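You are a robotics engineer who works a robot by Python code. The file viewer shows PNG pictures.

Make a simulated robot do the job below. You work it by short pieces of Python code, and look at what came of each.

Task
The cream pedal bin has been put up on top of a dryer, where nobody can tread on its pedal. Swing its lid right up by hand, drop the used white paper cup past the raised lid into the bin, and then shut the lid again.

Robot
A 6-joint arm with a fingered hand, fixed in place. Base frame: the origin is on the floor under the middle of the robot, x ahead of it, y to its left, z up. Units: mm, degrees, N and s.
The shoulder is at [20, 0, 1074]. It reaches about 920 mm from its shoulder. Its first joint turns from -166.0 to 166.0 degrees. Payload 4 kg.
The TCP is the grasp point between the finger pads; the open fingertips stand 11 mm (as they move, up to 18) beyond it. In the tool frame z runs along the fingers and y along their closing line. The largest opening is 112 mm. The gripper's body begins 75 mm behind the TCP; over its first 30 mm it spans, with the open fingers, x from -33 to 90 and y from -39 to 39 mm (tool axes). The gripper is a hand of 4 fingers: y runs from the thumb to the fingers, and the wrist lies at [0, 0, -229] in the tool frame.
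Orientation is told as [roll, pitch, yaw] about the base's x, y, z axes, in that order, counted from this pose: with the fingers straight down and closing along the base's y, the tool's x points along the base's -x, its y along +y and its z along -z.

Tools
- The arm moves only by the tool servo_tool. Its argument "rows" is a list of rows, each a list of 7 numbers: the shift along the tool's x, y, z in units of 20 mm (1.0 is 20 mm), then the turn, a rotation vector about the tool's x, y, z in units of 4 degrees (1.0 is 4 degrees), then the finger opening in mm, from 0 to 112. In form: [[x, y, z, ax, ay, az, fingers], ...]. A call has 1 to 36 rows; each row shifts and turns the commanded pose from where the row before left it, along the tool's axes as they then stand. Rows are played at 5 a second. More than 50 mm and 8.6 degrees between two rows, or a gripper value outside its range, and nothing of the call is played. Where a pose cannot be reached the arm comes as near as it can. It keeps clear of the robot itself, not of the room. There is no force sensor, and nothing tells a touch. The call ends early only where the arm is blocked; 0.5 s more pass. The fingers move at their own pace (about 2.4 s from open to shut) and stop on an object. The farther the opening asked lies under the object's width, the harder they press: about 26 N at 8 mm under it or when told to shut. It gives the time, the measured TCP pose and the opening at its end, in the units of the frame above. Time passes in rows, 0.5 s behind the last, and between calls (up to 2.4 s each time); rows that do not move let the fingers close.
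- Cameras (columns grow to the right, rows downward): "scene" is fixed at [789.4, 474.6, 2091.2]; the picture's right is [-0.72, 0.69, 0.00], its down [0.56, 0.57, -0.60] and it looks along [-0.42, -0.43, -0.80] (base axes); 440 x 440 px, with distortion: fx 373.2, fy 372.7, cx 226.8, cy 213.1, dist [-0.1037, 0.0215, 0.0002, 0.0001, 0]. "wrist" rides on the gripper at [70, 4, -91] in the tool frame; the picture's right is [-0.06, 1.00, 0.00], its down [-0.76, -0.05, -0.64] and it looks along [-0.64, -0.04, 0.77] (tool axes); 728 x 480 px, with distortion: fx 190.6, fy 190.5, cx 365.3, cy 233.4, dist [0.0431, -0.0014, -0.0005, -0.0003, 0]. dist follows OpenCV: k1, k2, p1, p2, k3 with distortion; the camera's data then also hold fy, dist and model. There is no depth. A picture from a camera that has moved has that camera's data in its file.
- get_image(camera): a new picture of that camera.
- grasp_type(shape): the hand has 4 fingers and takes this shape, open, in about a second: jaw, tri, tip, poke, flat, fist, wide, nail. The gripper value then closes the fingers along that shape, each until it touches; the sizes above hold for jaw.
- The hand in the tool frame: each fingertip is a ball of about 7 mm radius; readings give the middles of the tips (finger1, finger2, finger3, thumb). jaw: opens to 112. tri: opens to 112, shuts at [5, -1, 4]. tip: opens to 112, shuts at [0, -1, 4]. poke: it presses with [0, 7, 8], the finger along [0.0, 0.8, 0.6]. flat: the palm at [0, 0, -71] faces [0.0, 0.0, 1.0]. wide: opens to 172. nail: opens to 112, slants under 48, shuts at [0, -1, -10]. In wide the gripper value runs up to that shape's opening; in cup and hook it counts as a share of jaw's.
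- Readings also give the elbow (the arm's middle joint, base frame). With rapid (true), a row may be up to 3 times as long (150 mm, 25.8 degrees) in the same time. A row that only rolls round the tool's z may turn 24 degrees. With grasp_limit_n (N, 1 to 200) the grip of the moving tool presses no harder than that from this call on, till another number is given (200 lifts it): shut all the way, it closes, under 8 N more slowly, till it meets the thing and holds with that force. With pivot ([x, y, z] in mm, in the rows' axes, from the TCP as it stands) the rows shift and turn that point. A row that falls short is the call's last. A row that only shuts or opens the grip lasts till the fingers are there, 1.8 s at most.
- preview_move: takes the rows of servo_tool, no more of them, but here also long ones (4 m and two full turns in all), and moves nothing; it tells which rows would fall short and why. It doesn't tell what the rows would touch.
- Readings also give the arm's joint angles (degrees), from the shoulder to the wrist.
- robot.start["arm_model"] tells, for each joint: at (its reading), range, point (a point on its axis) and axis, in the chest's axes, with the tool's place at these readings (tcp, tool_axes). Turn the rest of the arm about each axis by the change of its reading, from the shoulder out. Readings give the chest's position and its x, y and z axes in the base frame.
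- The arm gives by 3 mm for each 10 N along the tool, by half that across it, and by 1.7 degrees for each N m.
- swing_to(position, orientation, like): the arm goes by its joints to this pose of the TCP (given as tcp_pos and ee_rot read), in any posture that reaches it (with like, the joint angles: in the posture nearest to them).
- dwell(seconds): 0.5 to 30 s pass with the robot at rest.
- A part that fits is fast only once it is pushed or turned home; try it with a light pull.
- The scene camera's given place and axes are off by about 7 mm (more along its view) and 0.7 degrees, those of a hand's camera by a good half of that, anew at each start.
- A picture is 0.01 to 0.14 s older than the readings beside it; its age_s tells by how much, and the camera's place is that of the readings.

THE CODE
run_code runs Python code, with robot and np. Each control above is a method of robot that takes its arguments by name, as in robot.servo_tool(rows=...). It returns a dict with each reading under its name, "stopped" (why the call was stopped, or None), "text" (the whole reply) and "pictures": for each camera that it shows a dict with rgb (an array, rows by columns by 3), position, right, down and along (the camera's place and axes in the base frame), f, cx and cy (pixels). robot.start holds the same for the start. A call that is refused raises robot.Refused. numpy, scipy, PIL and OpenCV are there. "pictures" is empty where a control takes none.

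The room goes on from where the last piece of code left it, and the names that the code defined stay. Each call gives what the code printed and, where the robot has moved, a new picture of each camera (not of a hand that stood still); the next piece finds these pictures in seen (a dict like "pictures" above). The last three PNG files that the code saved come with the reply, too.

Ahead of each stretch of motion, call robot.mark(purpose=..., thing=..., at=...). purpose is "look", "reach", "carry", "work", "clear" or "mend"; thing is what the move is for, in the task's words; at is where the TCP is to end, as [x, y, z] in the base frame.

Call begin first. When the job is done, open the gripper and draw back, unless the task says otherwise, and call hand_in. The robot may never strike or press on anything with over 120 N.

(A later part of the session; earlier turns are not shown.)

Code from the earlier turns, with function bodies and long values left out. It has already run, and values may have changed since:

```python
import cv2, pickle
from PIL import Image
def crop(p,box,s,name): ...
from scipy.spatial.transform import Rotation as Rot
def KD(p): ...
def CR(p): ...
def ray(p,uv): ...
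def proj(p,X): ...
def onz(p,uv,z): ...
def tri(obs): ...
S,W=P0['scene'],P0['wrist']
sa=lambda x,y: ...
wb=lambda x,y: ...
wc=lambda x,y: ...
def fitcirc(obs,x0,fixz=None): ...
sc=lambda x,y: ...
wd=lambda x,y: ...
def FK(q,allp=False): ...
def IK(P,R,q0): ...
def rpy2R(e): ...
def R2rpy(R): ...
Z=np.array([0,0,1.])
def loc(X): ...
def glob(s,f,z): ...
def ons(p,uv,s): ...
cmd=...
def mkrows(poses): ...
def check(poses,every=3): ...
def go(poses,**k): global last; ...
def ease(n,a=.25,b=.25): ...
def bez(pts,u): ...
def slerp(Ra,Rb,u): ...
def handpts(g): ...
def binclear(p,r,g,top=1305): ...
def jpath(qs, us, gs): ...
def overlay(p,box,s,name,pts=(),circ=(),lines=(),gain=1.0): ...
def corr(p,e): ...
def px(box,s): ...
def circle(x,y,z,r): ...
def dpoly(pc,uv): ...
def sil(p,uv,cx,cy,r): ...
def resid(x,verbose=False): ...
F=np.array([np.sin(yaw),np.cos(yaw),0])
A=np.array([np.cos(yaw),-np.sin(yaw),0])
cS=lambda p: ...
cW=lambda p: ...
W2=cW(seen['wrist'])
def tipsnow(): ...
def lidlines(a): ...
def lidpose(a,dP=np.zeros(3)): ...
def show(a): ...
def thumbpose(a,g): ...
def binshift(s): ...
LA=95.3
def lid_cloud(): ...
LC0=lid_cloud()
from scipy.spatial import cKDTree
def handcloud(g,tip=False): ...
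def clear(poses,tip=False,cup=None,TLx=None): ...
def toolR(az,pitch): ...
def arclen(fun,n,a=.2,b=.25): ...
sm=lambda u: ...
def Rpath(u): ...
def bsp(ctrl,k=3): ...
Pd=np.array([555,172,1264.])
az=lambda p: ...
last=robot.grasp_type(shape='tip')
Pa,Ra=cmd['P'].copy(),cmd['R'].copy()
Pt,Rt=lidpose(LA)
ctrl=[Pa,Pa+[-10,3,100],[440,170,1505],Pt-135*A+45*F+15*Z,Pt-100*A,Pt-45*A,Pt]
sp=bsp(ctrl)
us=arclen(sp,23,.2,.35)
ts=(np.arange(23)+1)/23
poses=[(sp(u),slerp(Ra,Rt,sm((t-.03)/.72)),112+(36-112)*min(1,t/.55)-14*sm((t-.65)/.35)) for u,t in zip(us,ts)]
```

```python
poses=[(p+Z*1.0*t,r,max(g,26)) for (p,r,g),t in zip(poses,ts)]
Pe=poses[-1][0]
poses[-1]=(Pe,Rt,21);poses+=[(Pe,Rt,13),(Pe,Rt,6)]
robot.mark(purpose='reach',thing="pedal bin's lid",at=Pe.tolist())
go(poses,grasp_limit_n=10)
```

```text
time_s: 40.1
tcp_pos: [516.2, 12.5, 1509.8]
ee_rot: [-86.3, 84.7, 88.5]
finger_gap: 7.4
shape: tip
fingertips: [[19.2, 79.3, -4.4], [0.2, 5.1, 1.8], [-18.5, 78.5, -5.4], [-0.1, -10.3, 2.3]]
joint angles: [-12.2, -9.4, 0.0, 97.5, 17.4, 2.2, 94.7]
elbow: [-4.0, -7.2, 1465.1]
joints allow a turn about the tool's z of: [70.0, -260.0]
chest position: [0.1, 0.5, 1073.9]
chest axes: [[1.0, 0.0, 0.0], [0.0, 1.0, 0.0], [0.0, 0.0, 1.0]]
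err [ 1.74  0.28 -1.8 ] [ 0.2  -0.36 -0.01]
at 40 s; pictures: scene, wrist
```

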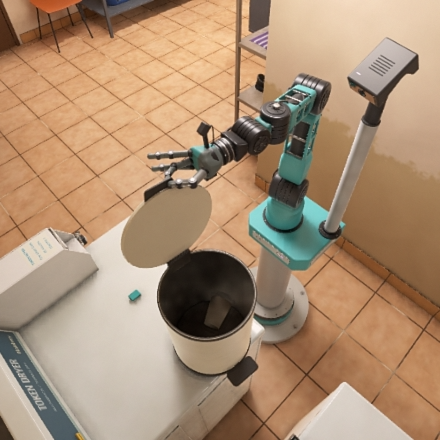

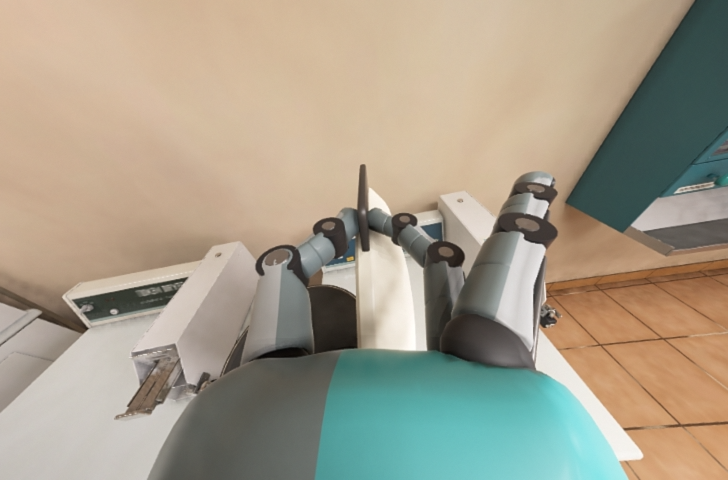

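```python
W8,S8=show(LA);print(binshift(S8))
```

```text
[array([-0.14,  0.06], dtype=float32), array([-0.01,  0.03], dtype=float32)]
at 40 s; pictures: a.png, b.png
```

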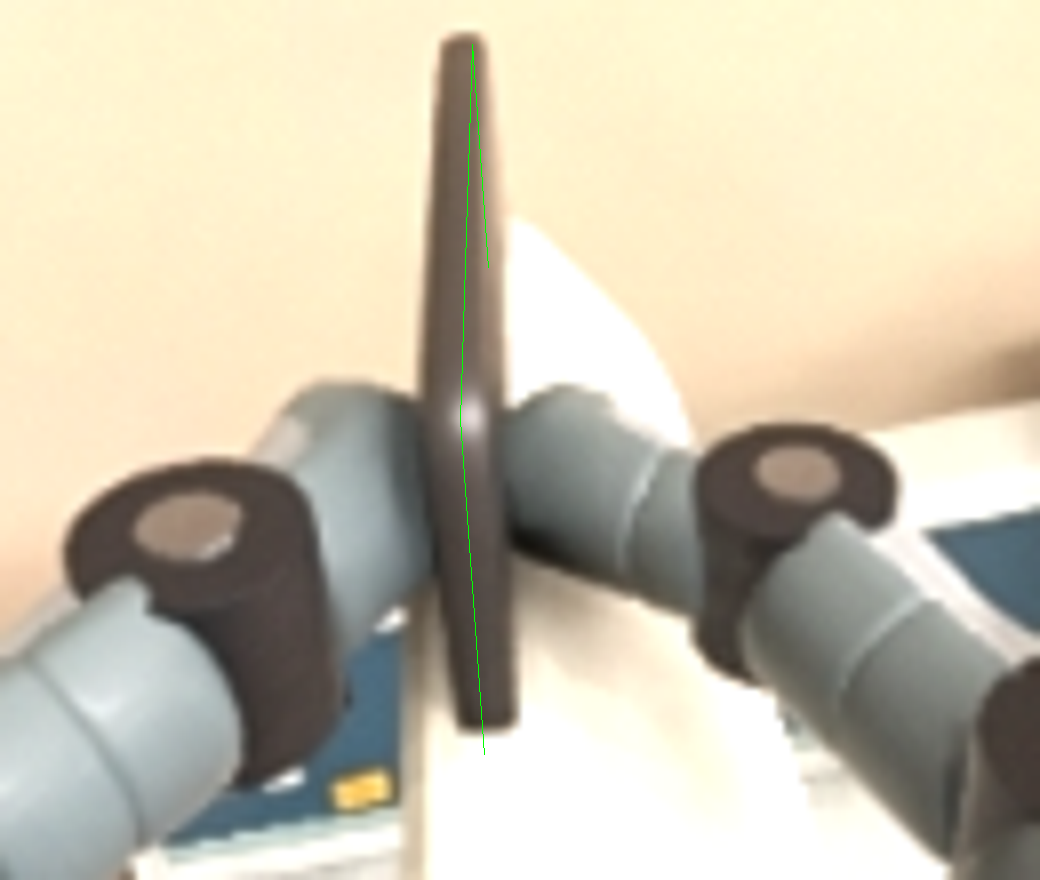

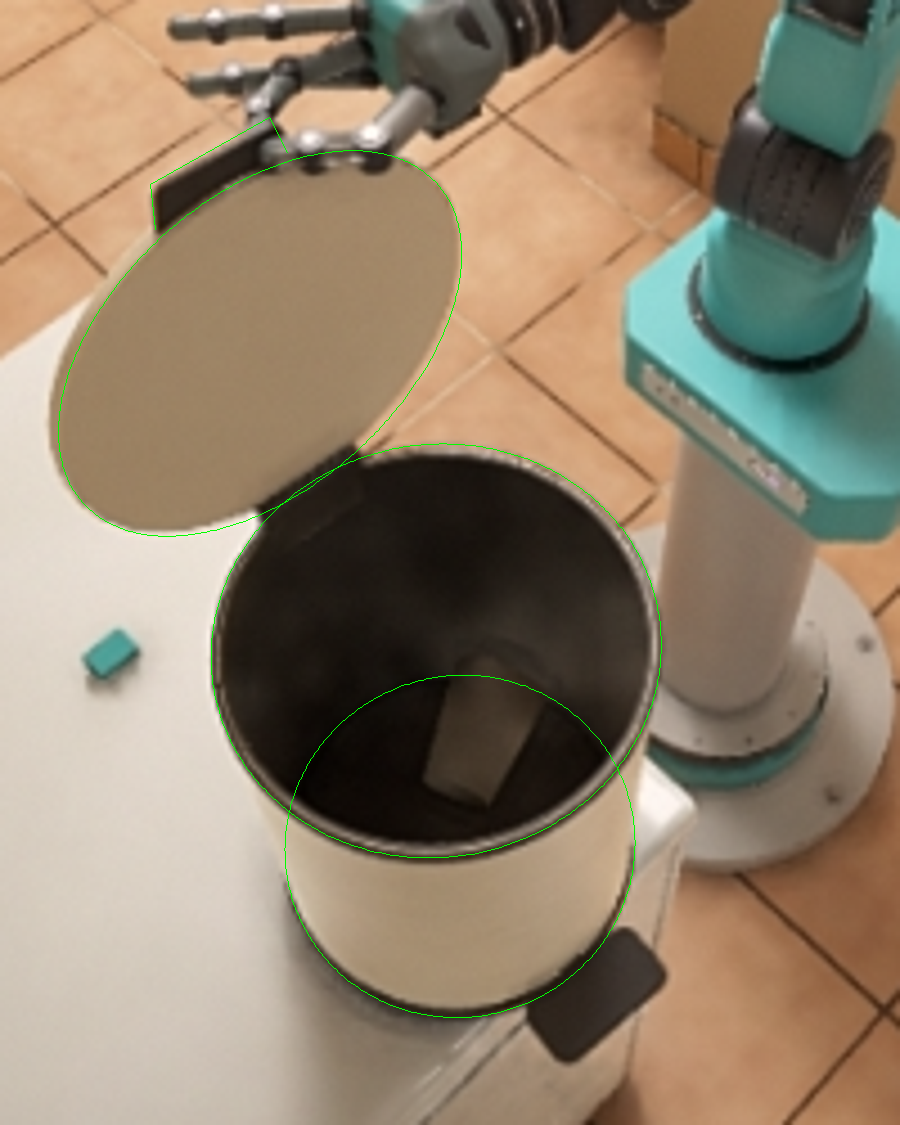

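```python
poses=[]
for u in ease(23,.2,.35):
    p,r=lidpose(LA*(1-u));poses.append((p+Z*(1.0*(1-u)+0.7*u),r,6))
pv=robot.preview_move(rows=mkrows(poses))['text'];print(pv)
assert 'every row is in reach' in pv
robot.mark(purpose='work',thing="pedal bin's lid",at=poses[-1][0].tolist())
go(poses)
```

```text
every row is in reach
fingertips at the last pose, as now bent (base frame): [[540.0, 313.0, 1337.0], [544.0, 294.0, 1264.0], [536.0, 275.0, 1338.0], [544.0, 294.0, 1249.0]]
time_s: 45.2
tcp_pos: [542.1, 294.7, 1258.0]
ee_rot: [89.9, 0.0, -95.4]
finger_gap: 4.0
shape: tip
fingertips: [[18.8, 85.3, -9.2], [0.1, 9.5, 5.0], [-18.9, 82.7, -7.9], [-0.2, -11.8, 3.1]]
joint angles: [-56.6, 27.7, 0.0, 104.4, 68.3, -18.2, 38.5]
elbow: [135.4, 177.3, 1400.7]
joints allow a turn about the tool's z of: [130.0, -210.0]
chest position: [0.1, 0.5, 1073.9]
chest axes: [[1.0, 0.0, 0.0], [0.0, 1.0, 0.0], [0.0, 0.0, 1.0]]
err [ 0.92  0.81 -2.  ] [ 0.1   0.02 -0.  ]
at 45 s; pictures: scene, wrist
```

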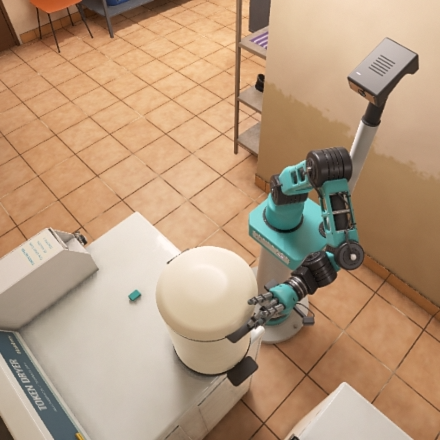

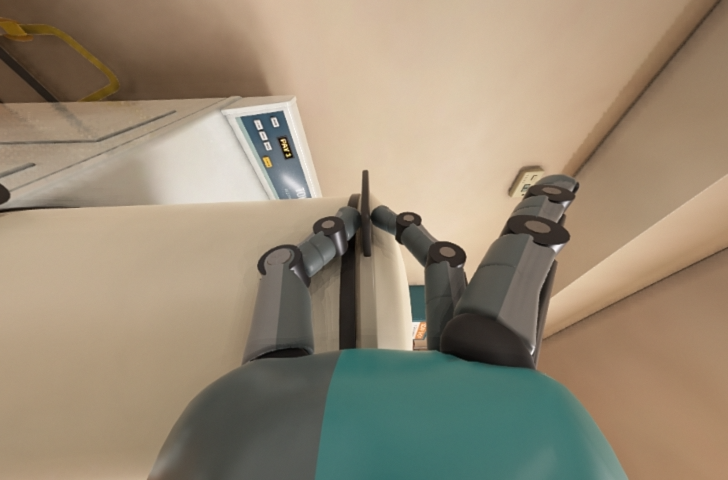

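```python
W9,S9=show(0)
Image.fromarray(np.hstack([W2['rgb'][160:360,320:420],W9['rgb'][160:360,320:420]])).resize((1000,1000),Image.BICUBIC).save('c.png')
```

```text
at 45 s; pictures: a.png, b.png, c.png
```

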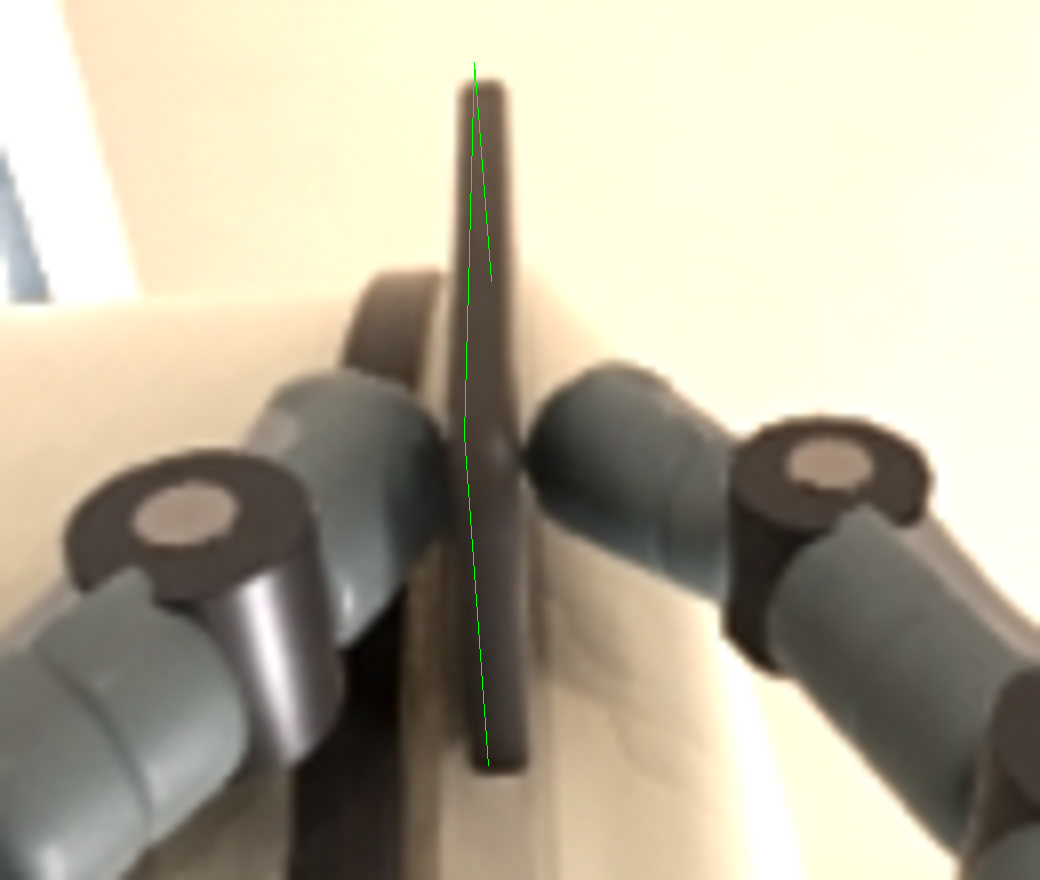

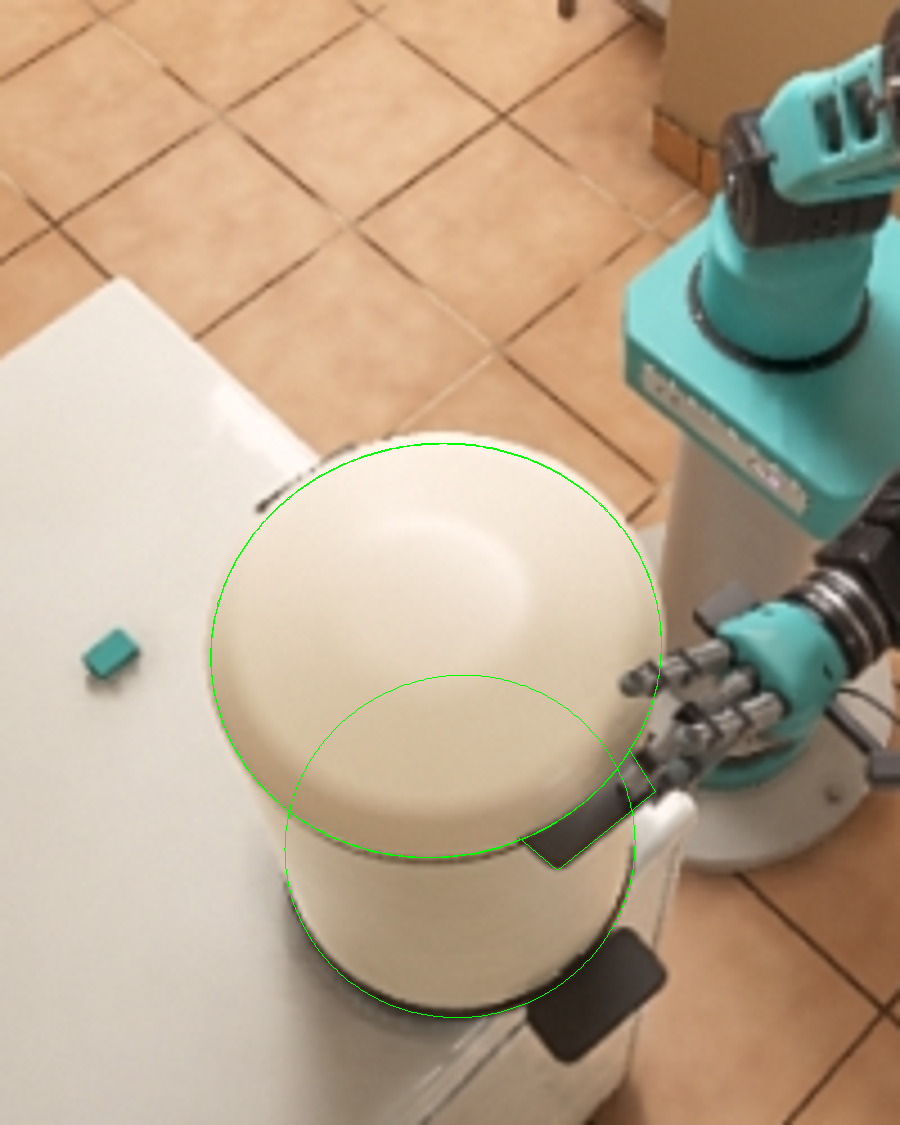

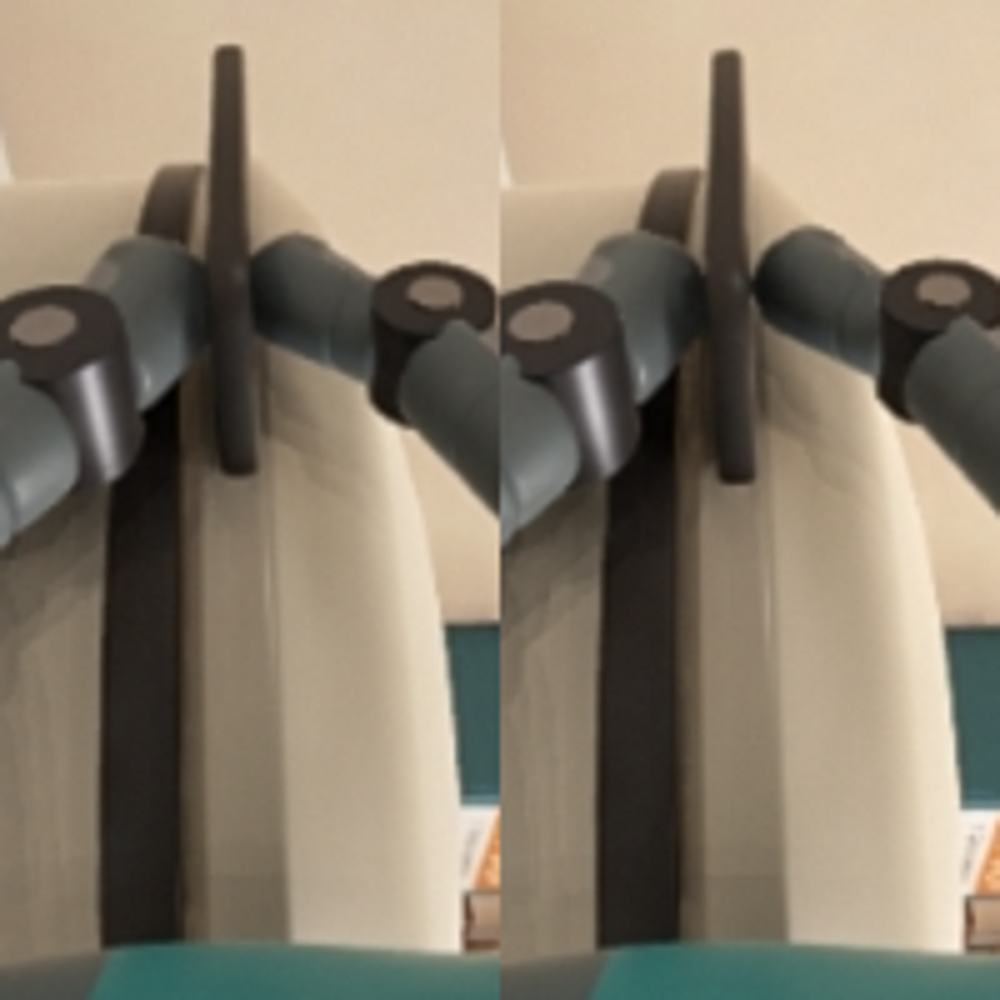

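```python
Pa,Ra=cmd['P'].copy(),cmd['R'].copy()
Pz=glob(-140,152,1275);Rz=Rot.from_euler('z',10,degrees=True).as_matrix()@Ra
us=ease(9,.35,.3)
poses=[(Pa,Ra,18)]+[(bez([Pa,Pa-60*A+5*F,Pz],u),slerp(Ra,Rz,sm((u-.3)/.7)),min(112,28+10.5*i)) for i,u in enumerate(us)]
clear(poses,tip=True,TLx=cKDTree(LC0))
pv=robot.preview_move(rows=mkrows(poses))['text'];print(pv)
assert 'every row is in reach' in pv
robot.mark(purpose='clear',thing="pedal bin's lid",at=Pz.tolist())
go(poses)
```

```text
lid [2, 7, 12, 22, 32, 43, 56, 68, 77, 81]
bin [3, 4, 7, 13, 23, 35, 48, 61, 69, 72]
every row is in reach
fingertips at the last pose, as now bent (base frame): [[421.0, 341.0, 1359.0], [437.0, 323.0, 1283.0], [425.0, 303.0, 1357.0], [435.0, 323.0, 1263.0]]
time_s: 48.1
tcp_pos: [433.2, 321.6, 1272.8]
ee_rot: [89.9, 0.0, -85.5]
finger_gap: 57.6
shape: tip
fingertips: [[18.9, 79.9, -5.5], [0.6, 35.9, 4.6], [-19.4, 81.9, -7.6], [0.2, -35.8, 3.5]]
joint angles: [-71.0, 18.2, 0.0, 120.1, 73.8, -17.3, 45.9]
elbow: [69.4, 150.3, 1433.5]
joints allow a turn about the tool's z of: [120.0, -210.0]
chest position: [0.1, 0.5, 1073.9]
chest axes: [[1.0, 0.0, 0.0], [0.0, 1.0, 0.0], [0.0, 0.0, 1.0]]
err [ 2.81 -0.88 -2.2 ] [ 0.1  -0.08  0.  ]
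at 48 s; pictures: scene, wrist
```

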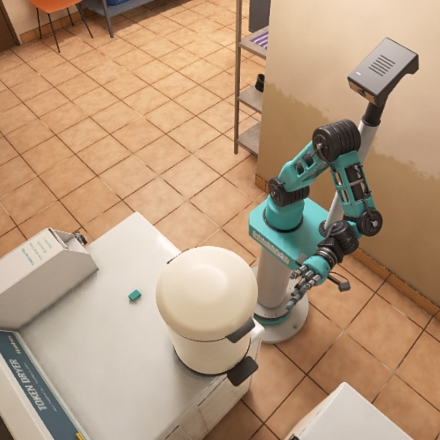

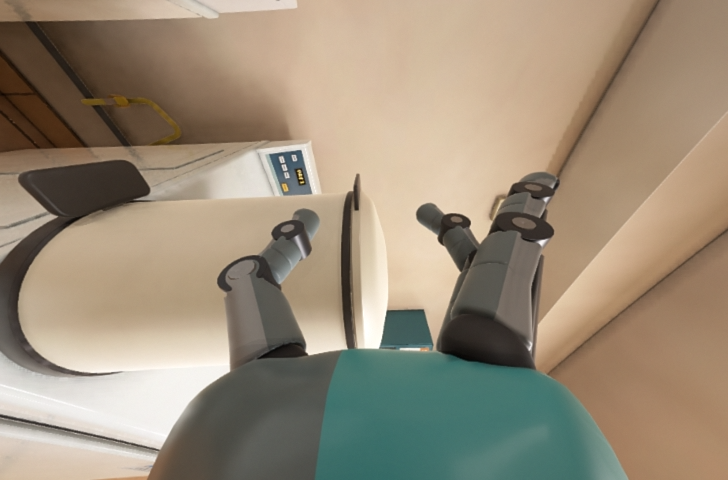

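```python
Sf=seen['scene']
Image.fromarray(np.hstack([S['rgb'][210:400,110:310],Sf['rgb'][210:400,110:310]])).resize((1600,760),Image.BICUBIC).save('a.png')
for box in [(150,240,262,350),(225,355,262,390),(122,284,148,308)]:
    g=lambda p:cv2.cvtColor(p['rgb'],cv2.COLOR_RGB2GRAY)[box[1]:box[3],box[0]:box[2]].astype(np.float32)
    M=np.eye(2,3,dtype=np.float32);cv2.findTransformECC(g(S),g(Sf),M,cv2.MOTION_TRANSLATION);print(box,M[:,2])
```

```text
(150, 240, 262, 350) [-0.05 -0.01]
(225, 355, 262, 390) [-0.05  0.01]
(122, 284, 148, 308) [-0.11  0.05]
at 48 s; pictures: a.png
```

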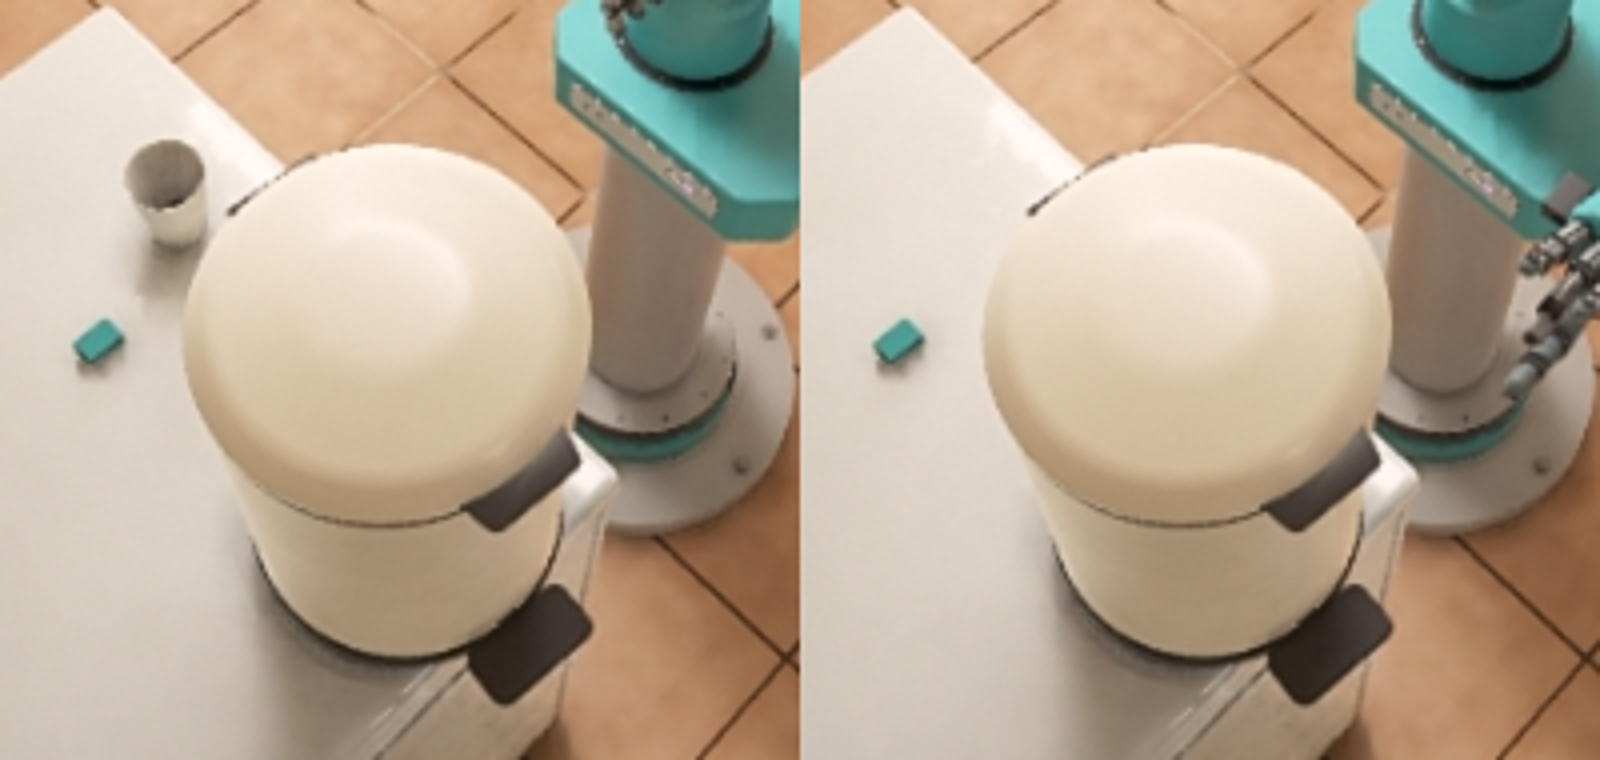

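```python
r=robot.get_image(camera='wrist');Image.fromarray(r['pictures']['wrist']['rgb']).save('a.png')
```

```text
at 49 s; pictures: a.png
```

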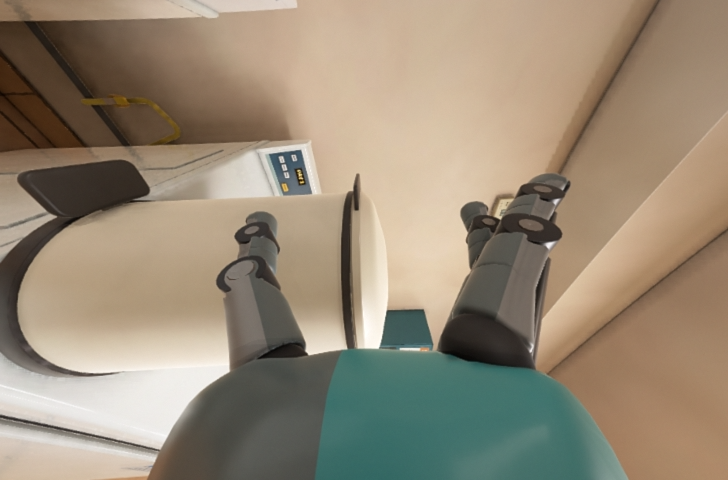

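Request:
hand_in()

```text
Handed in.
```

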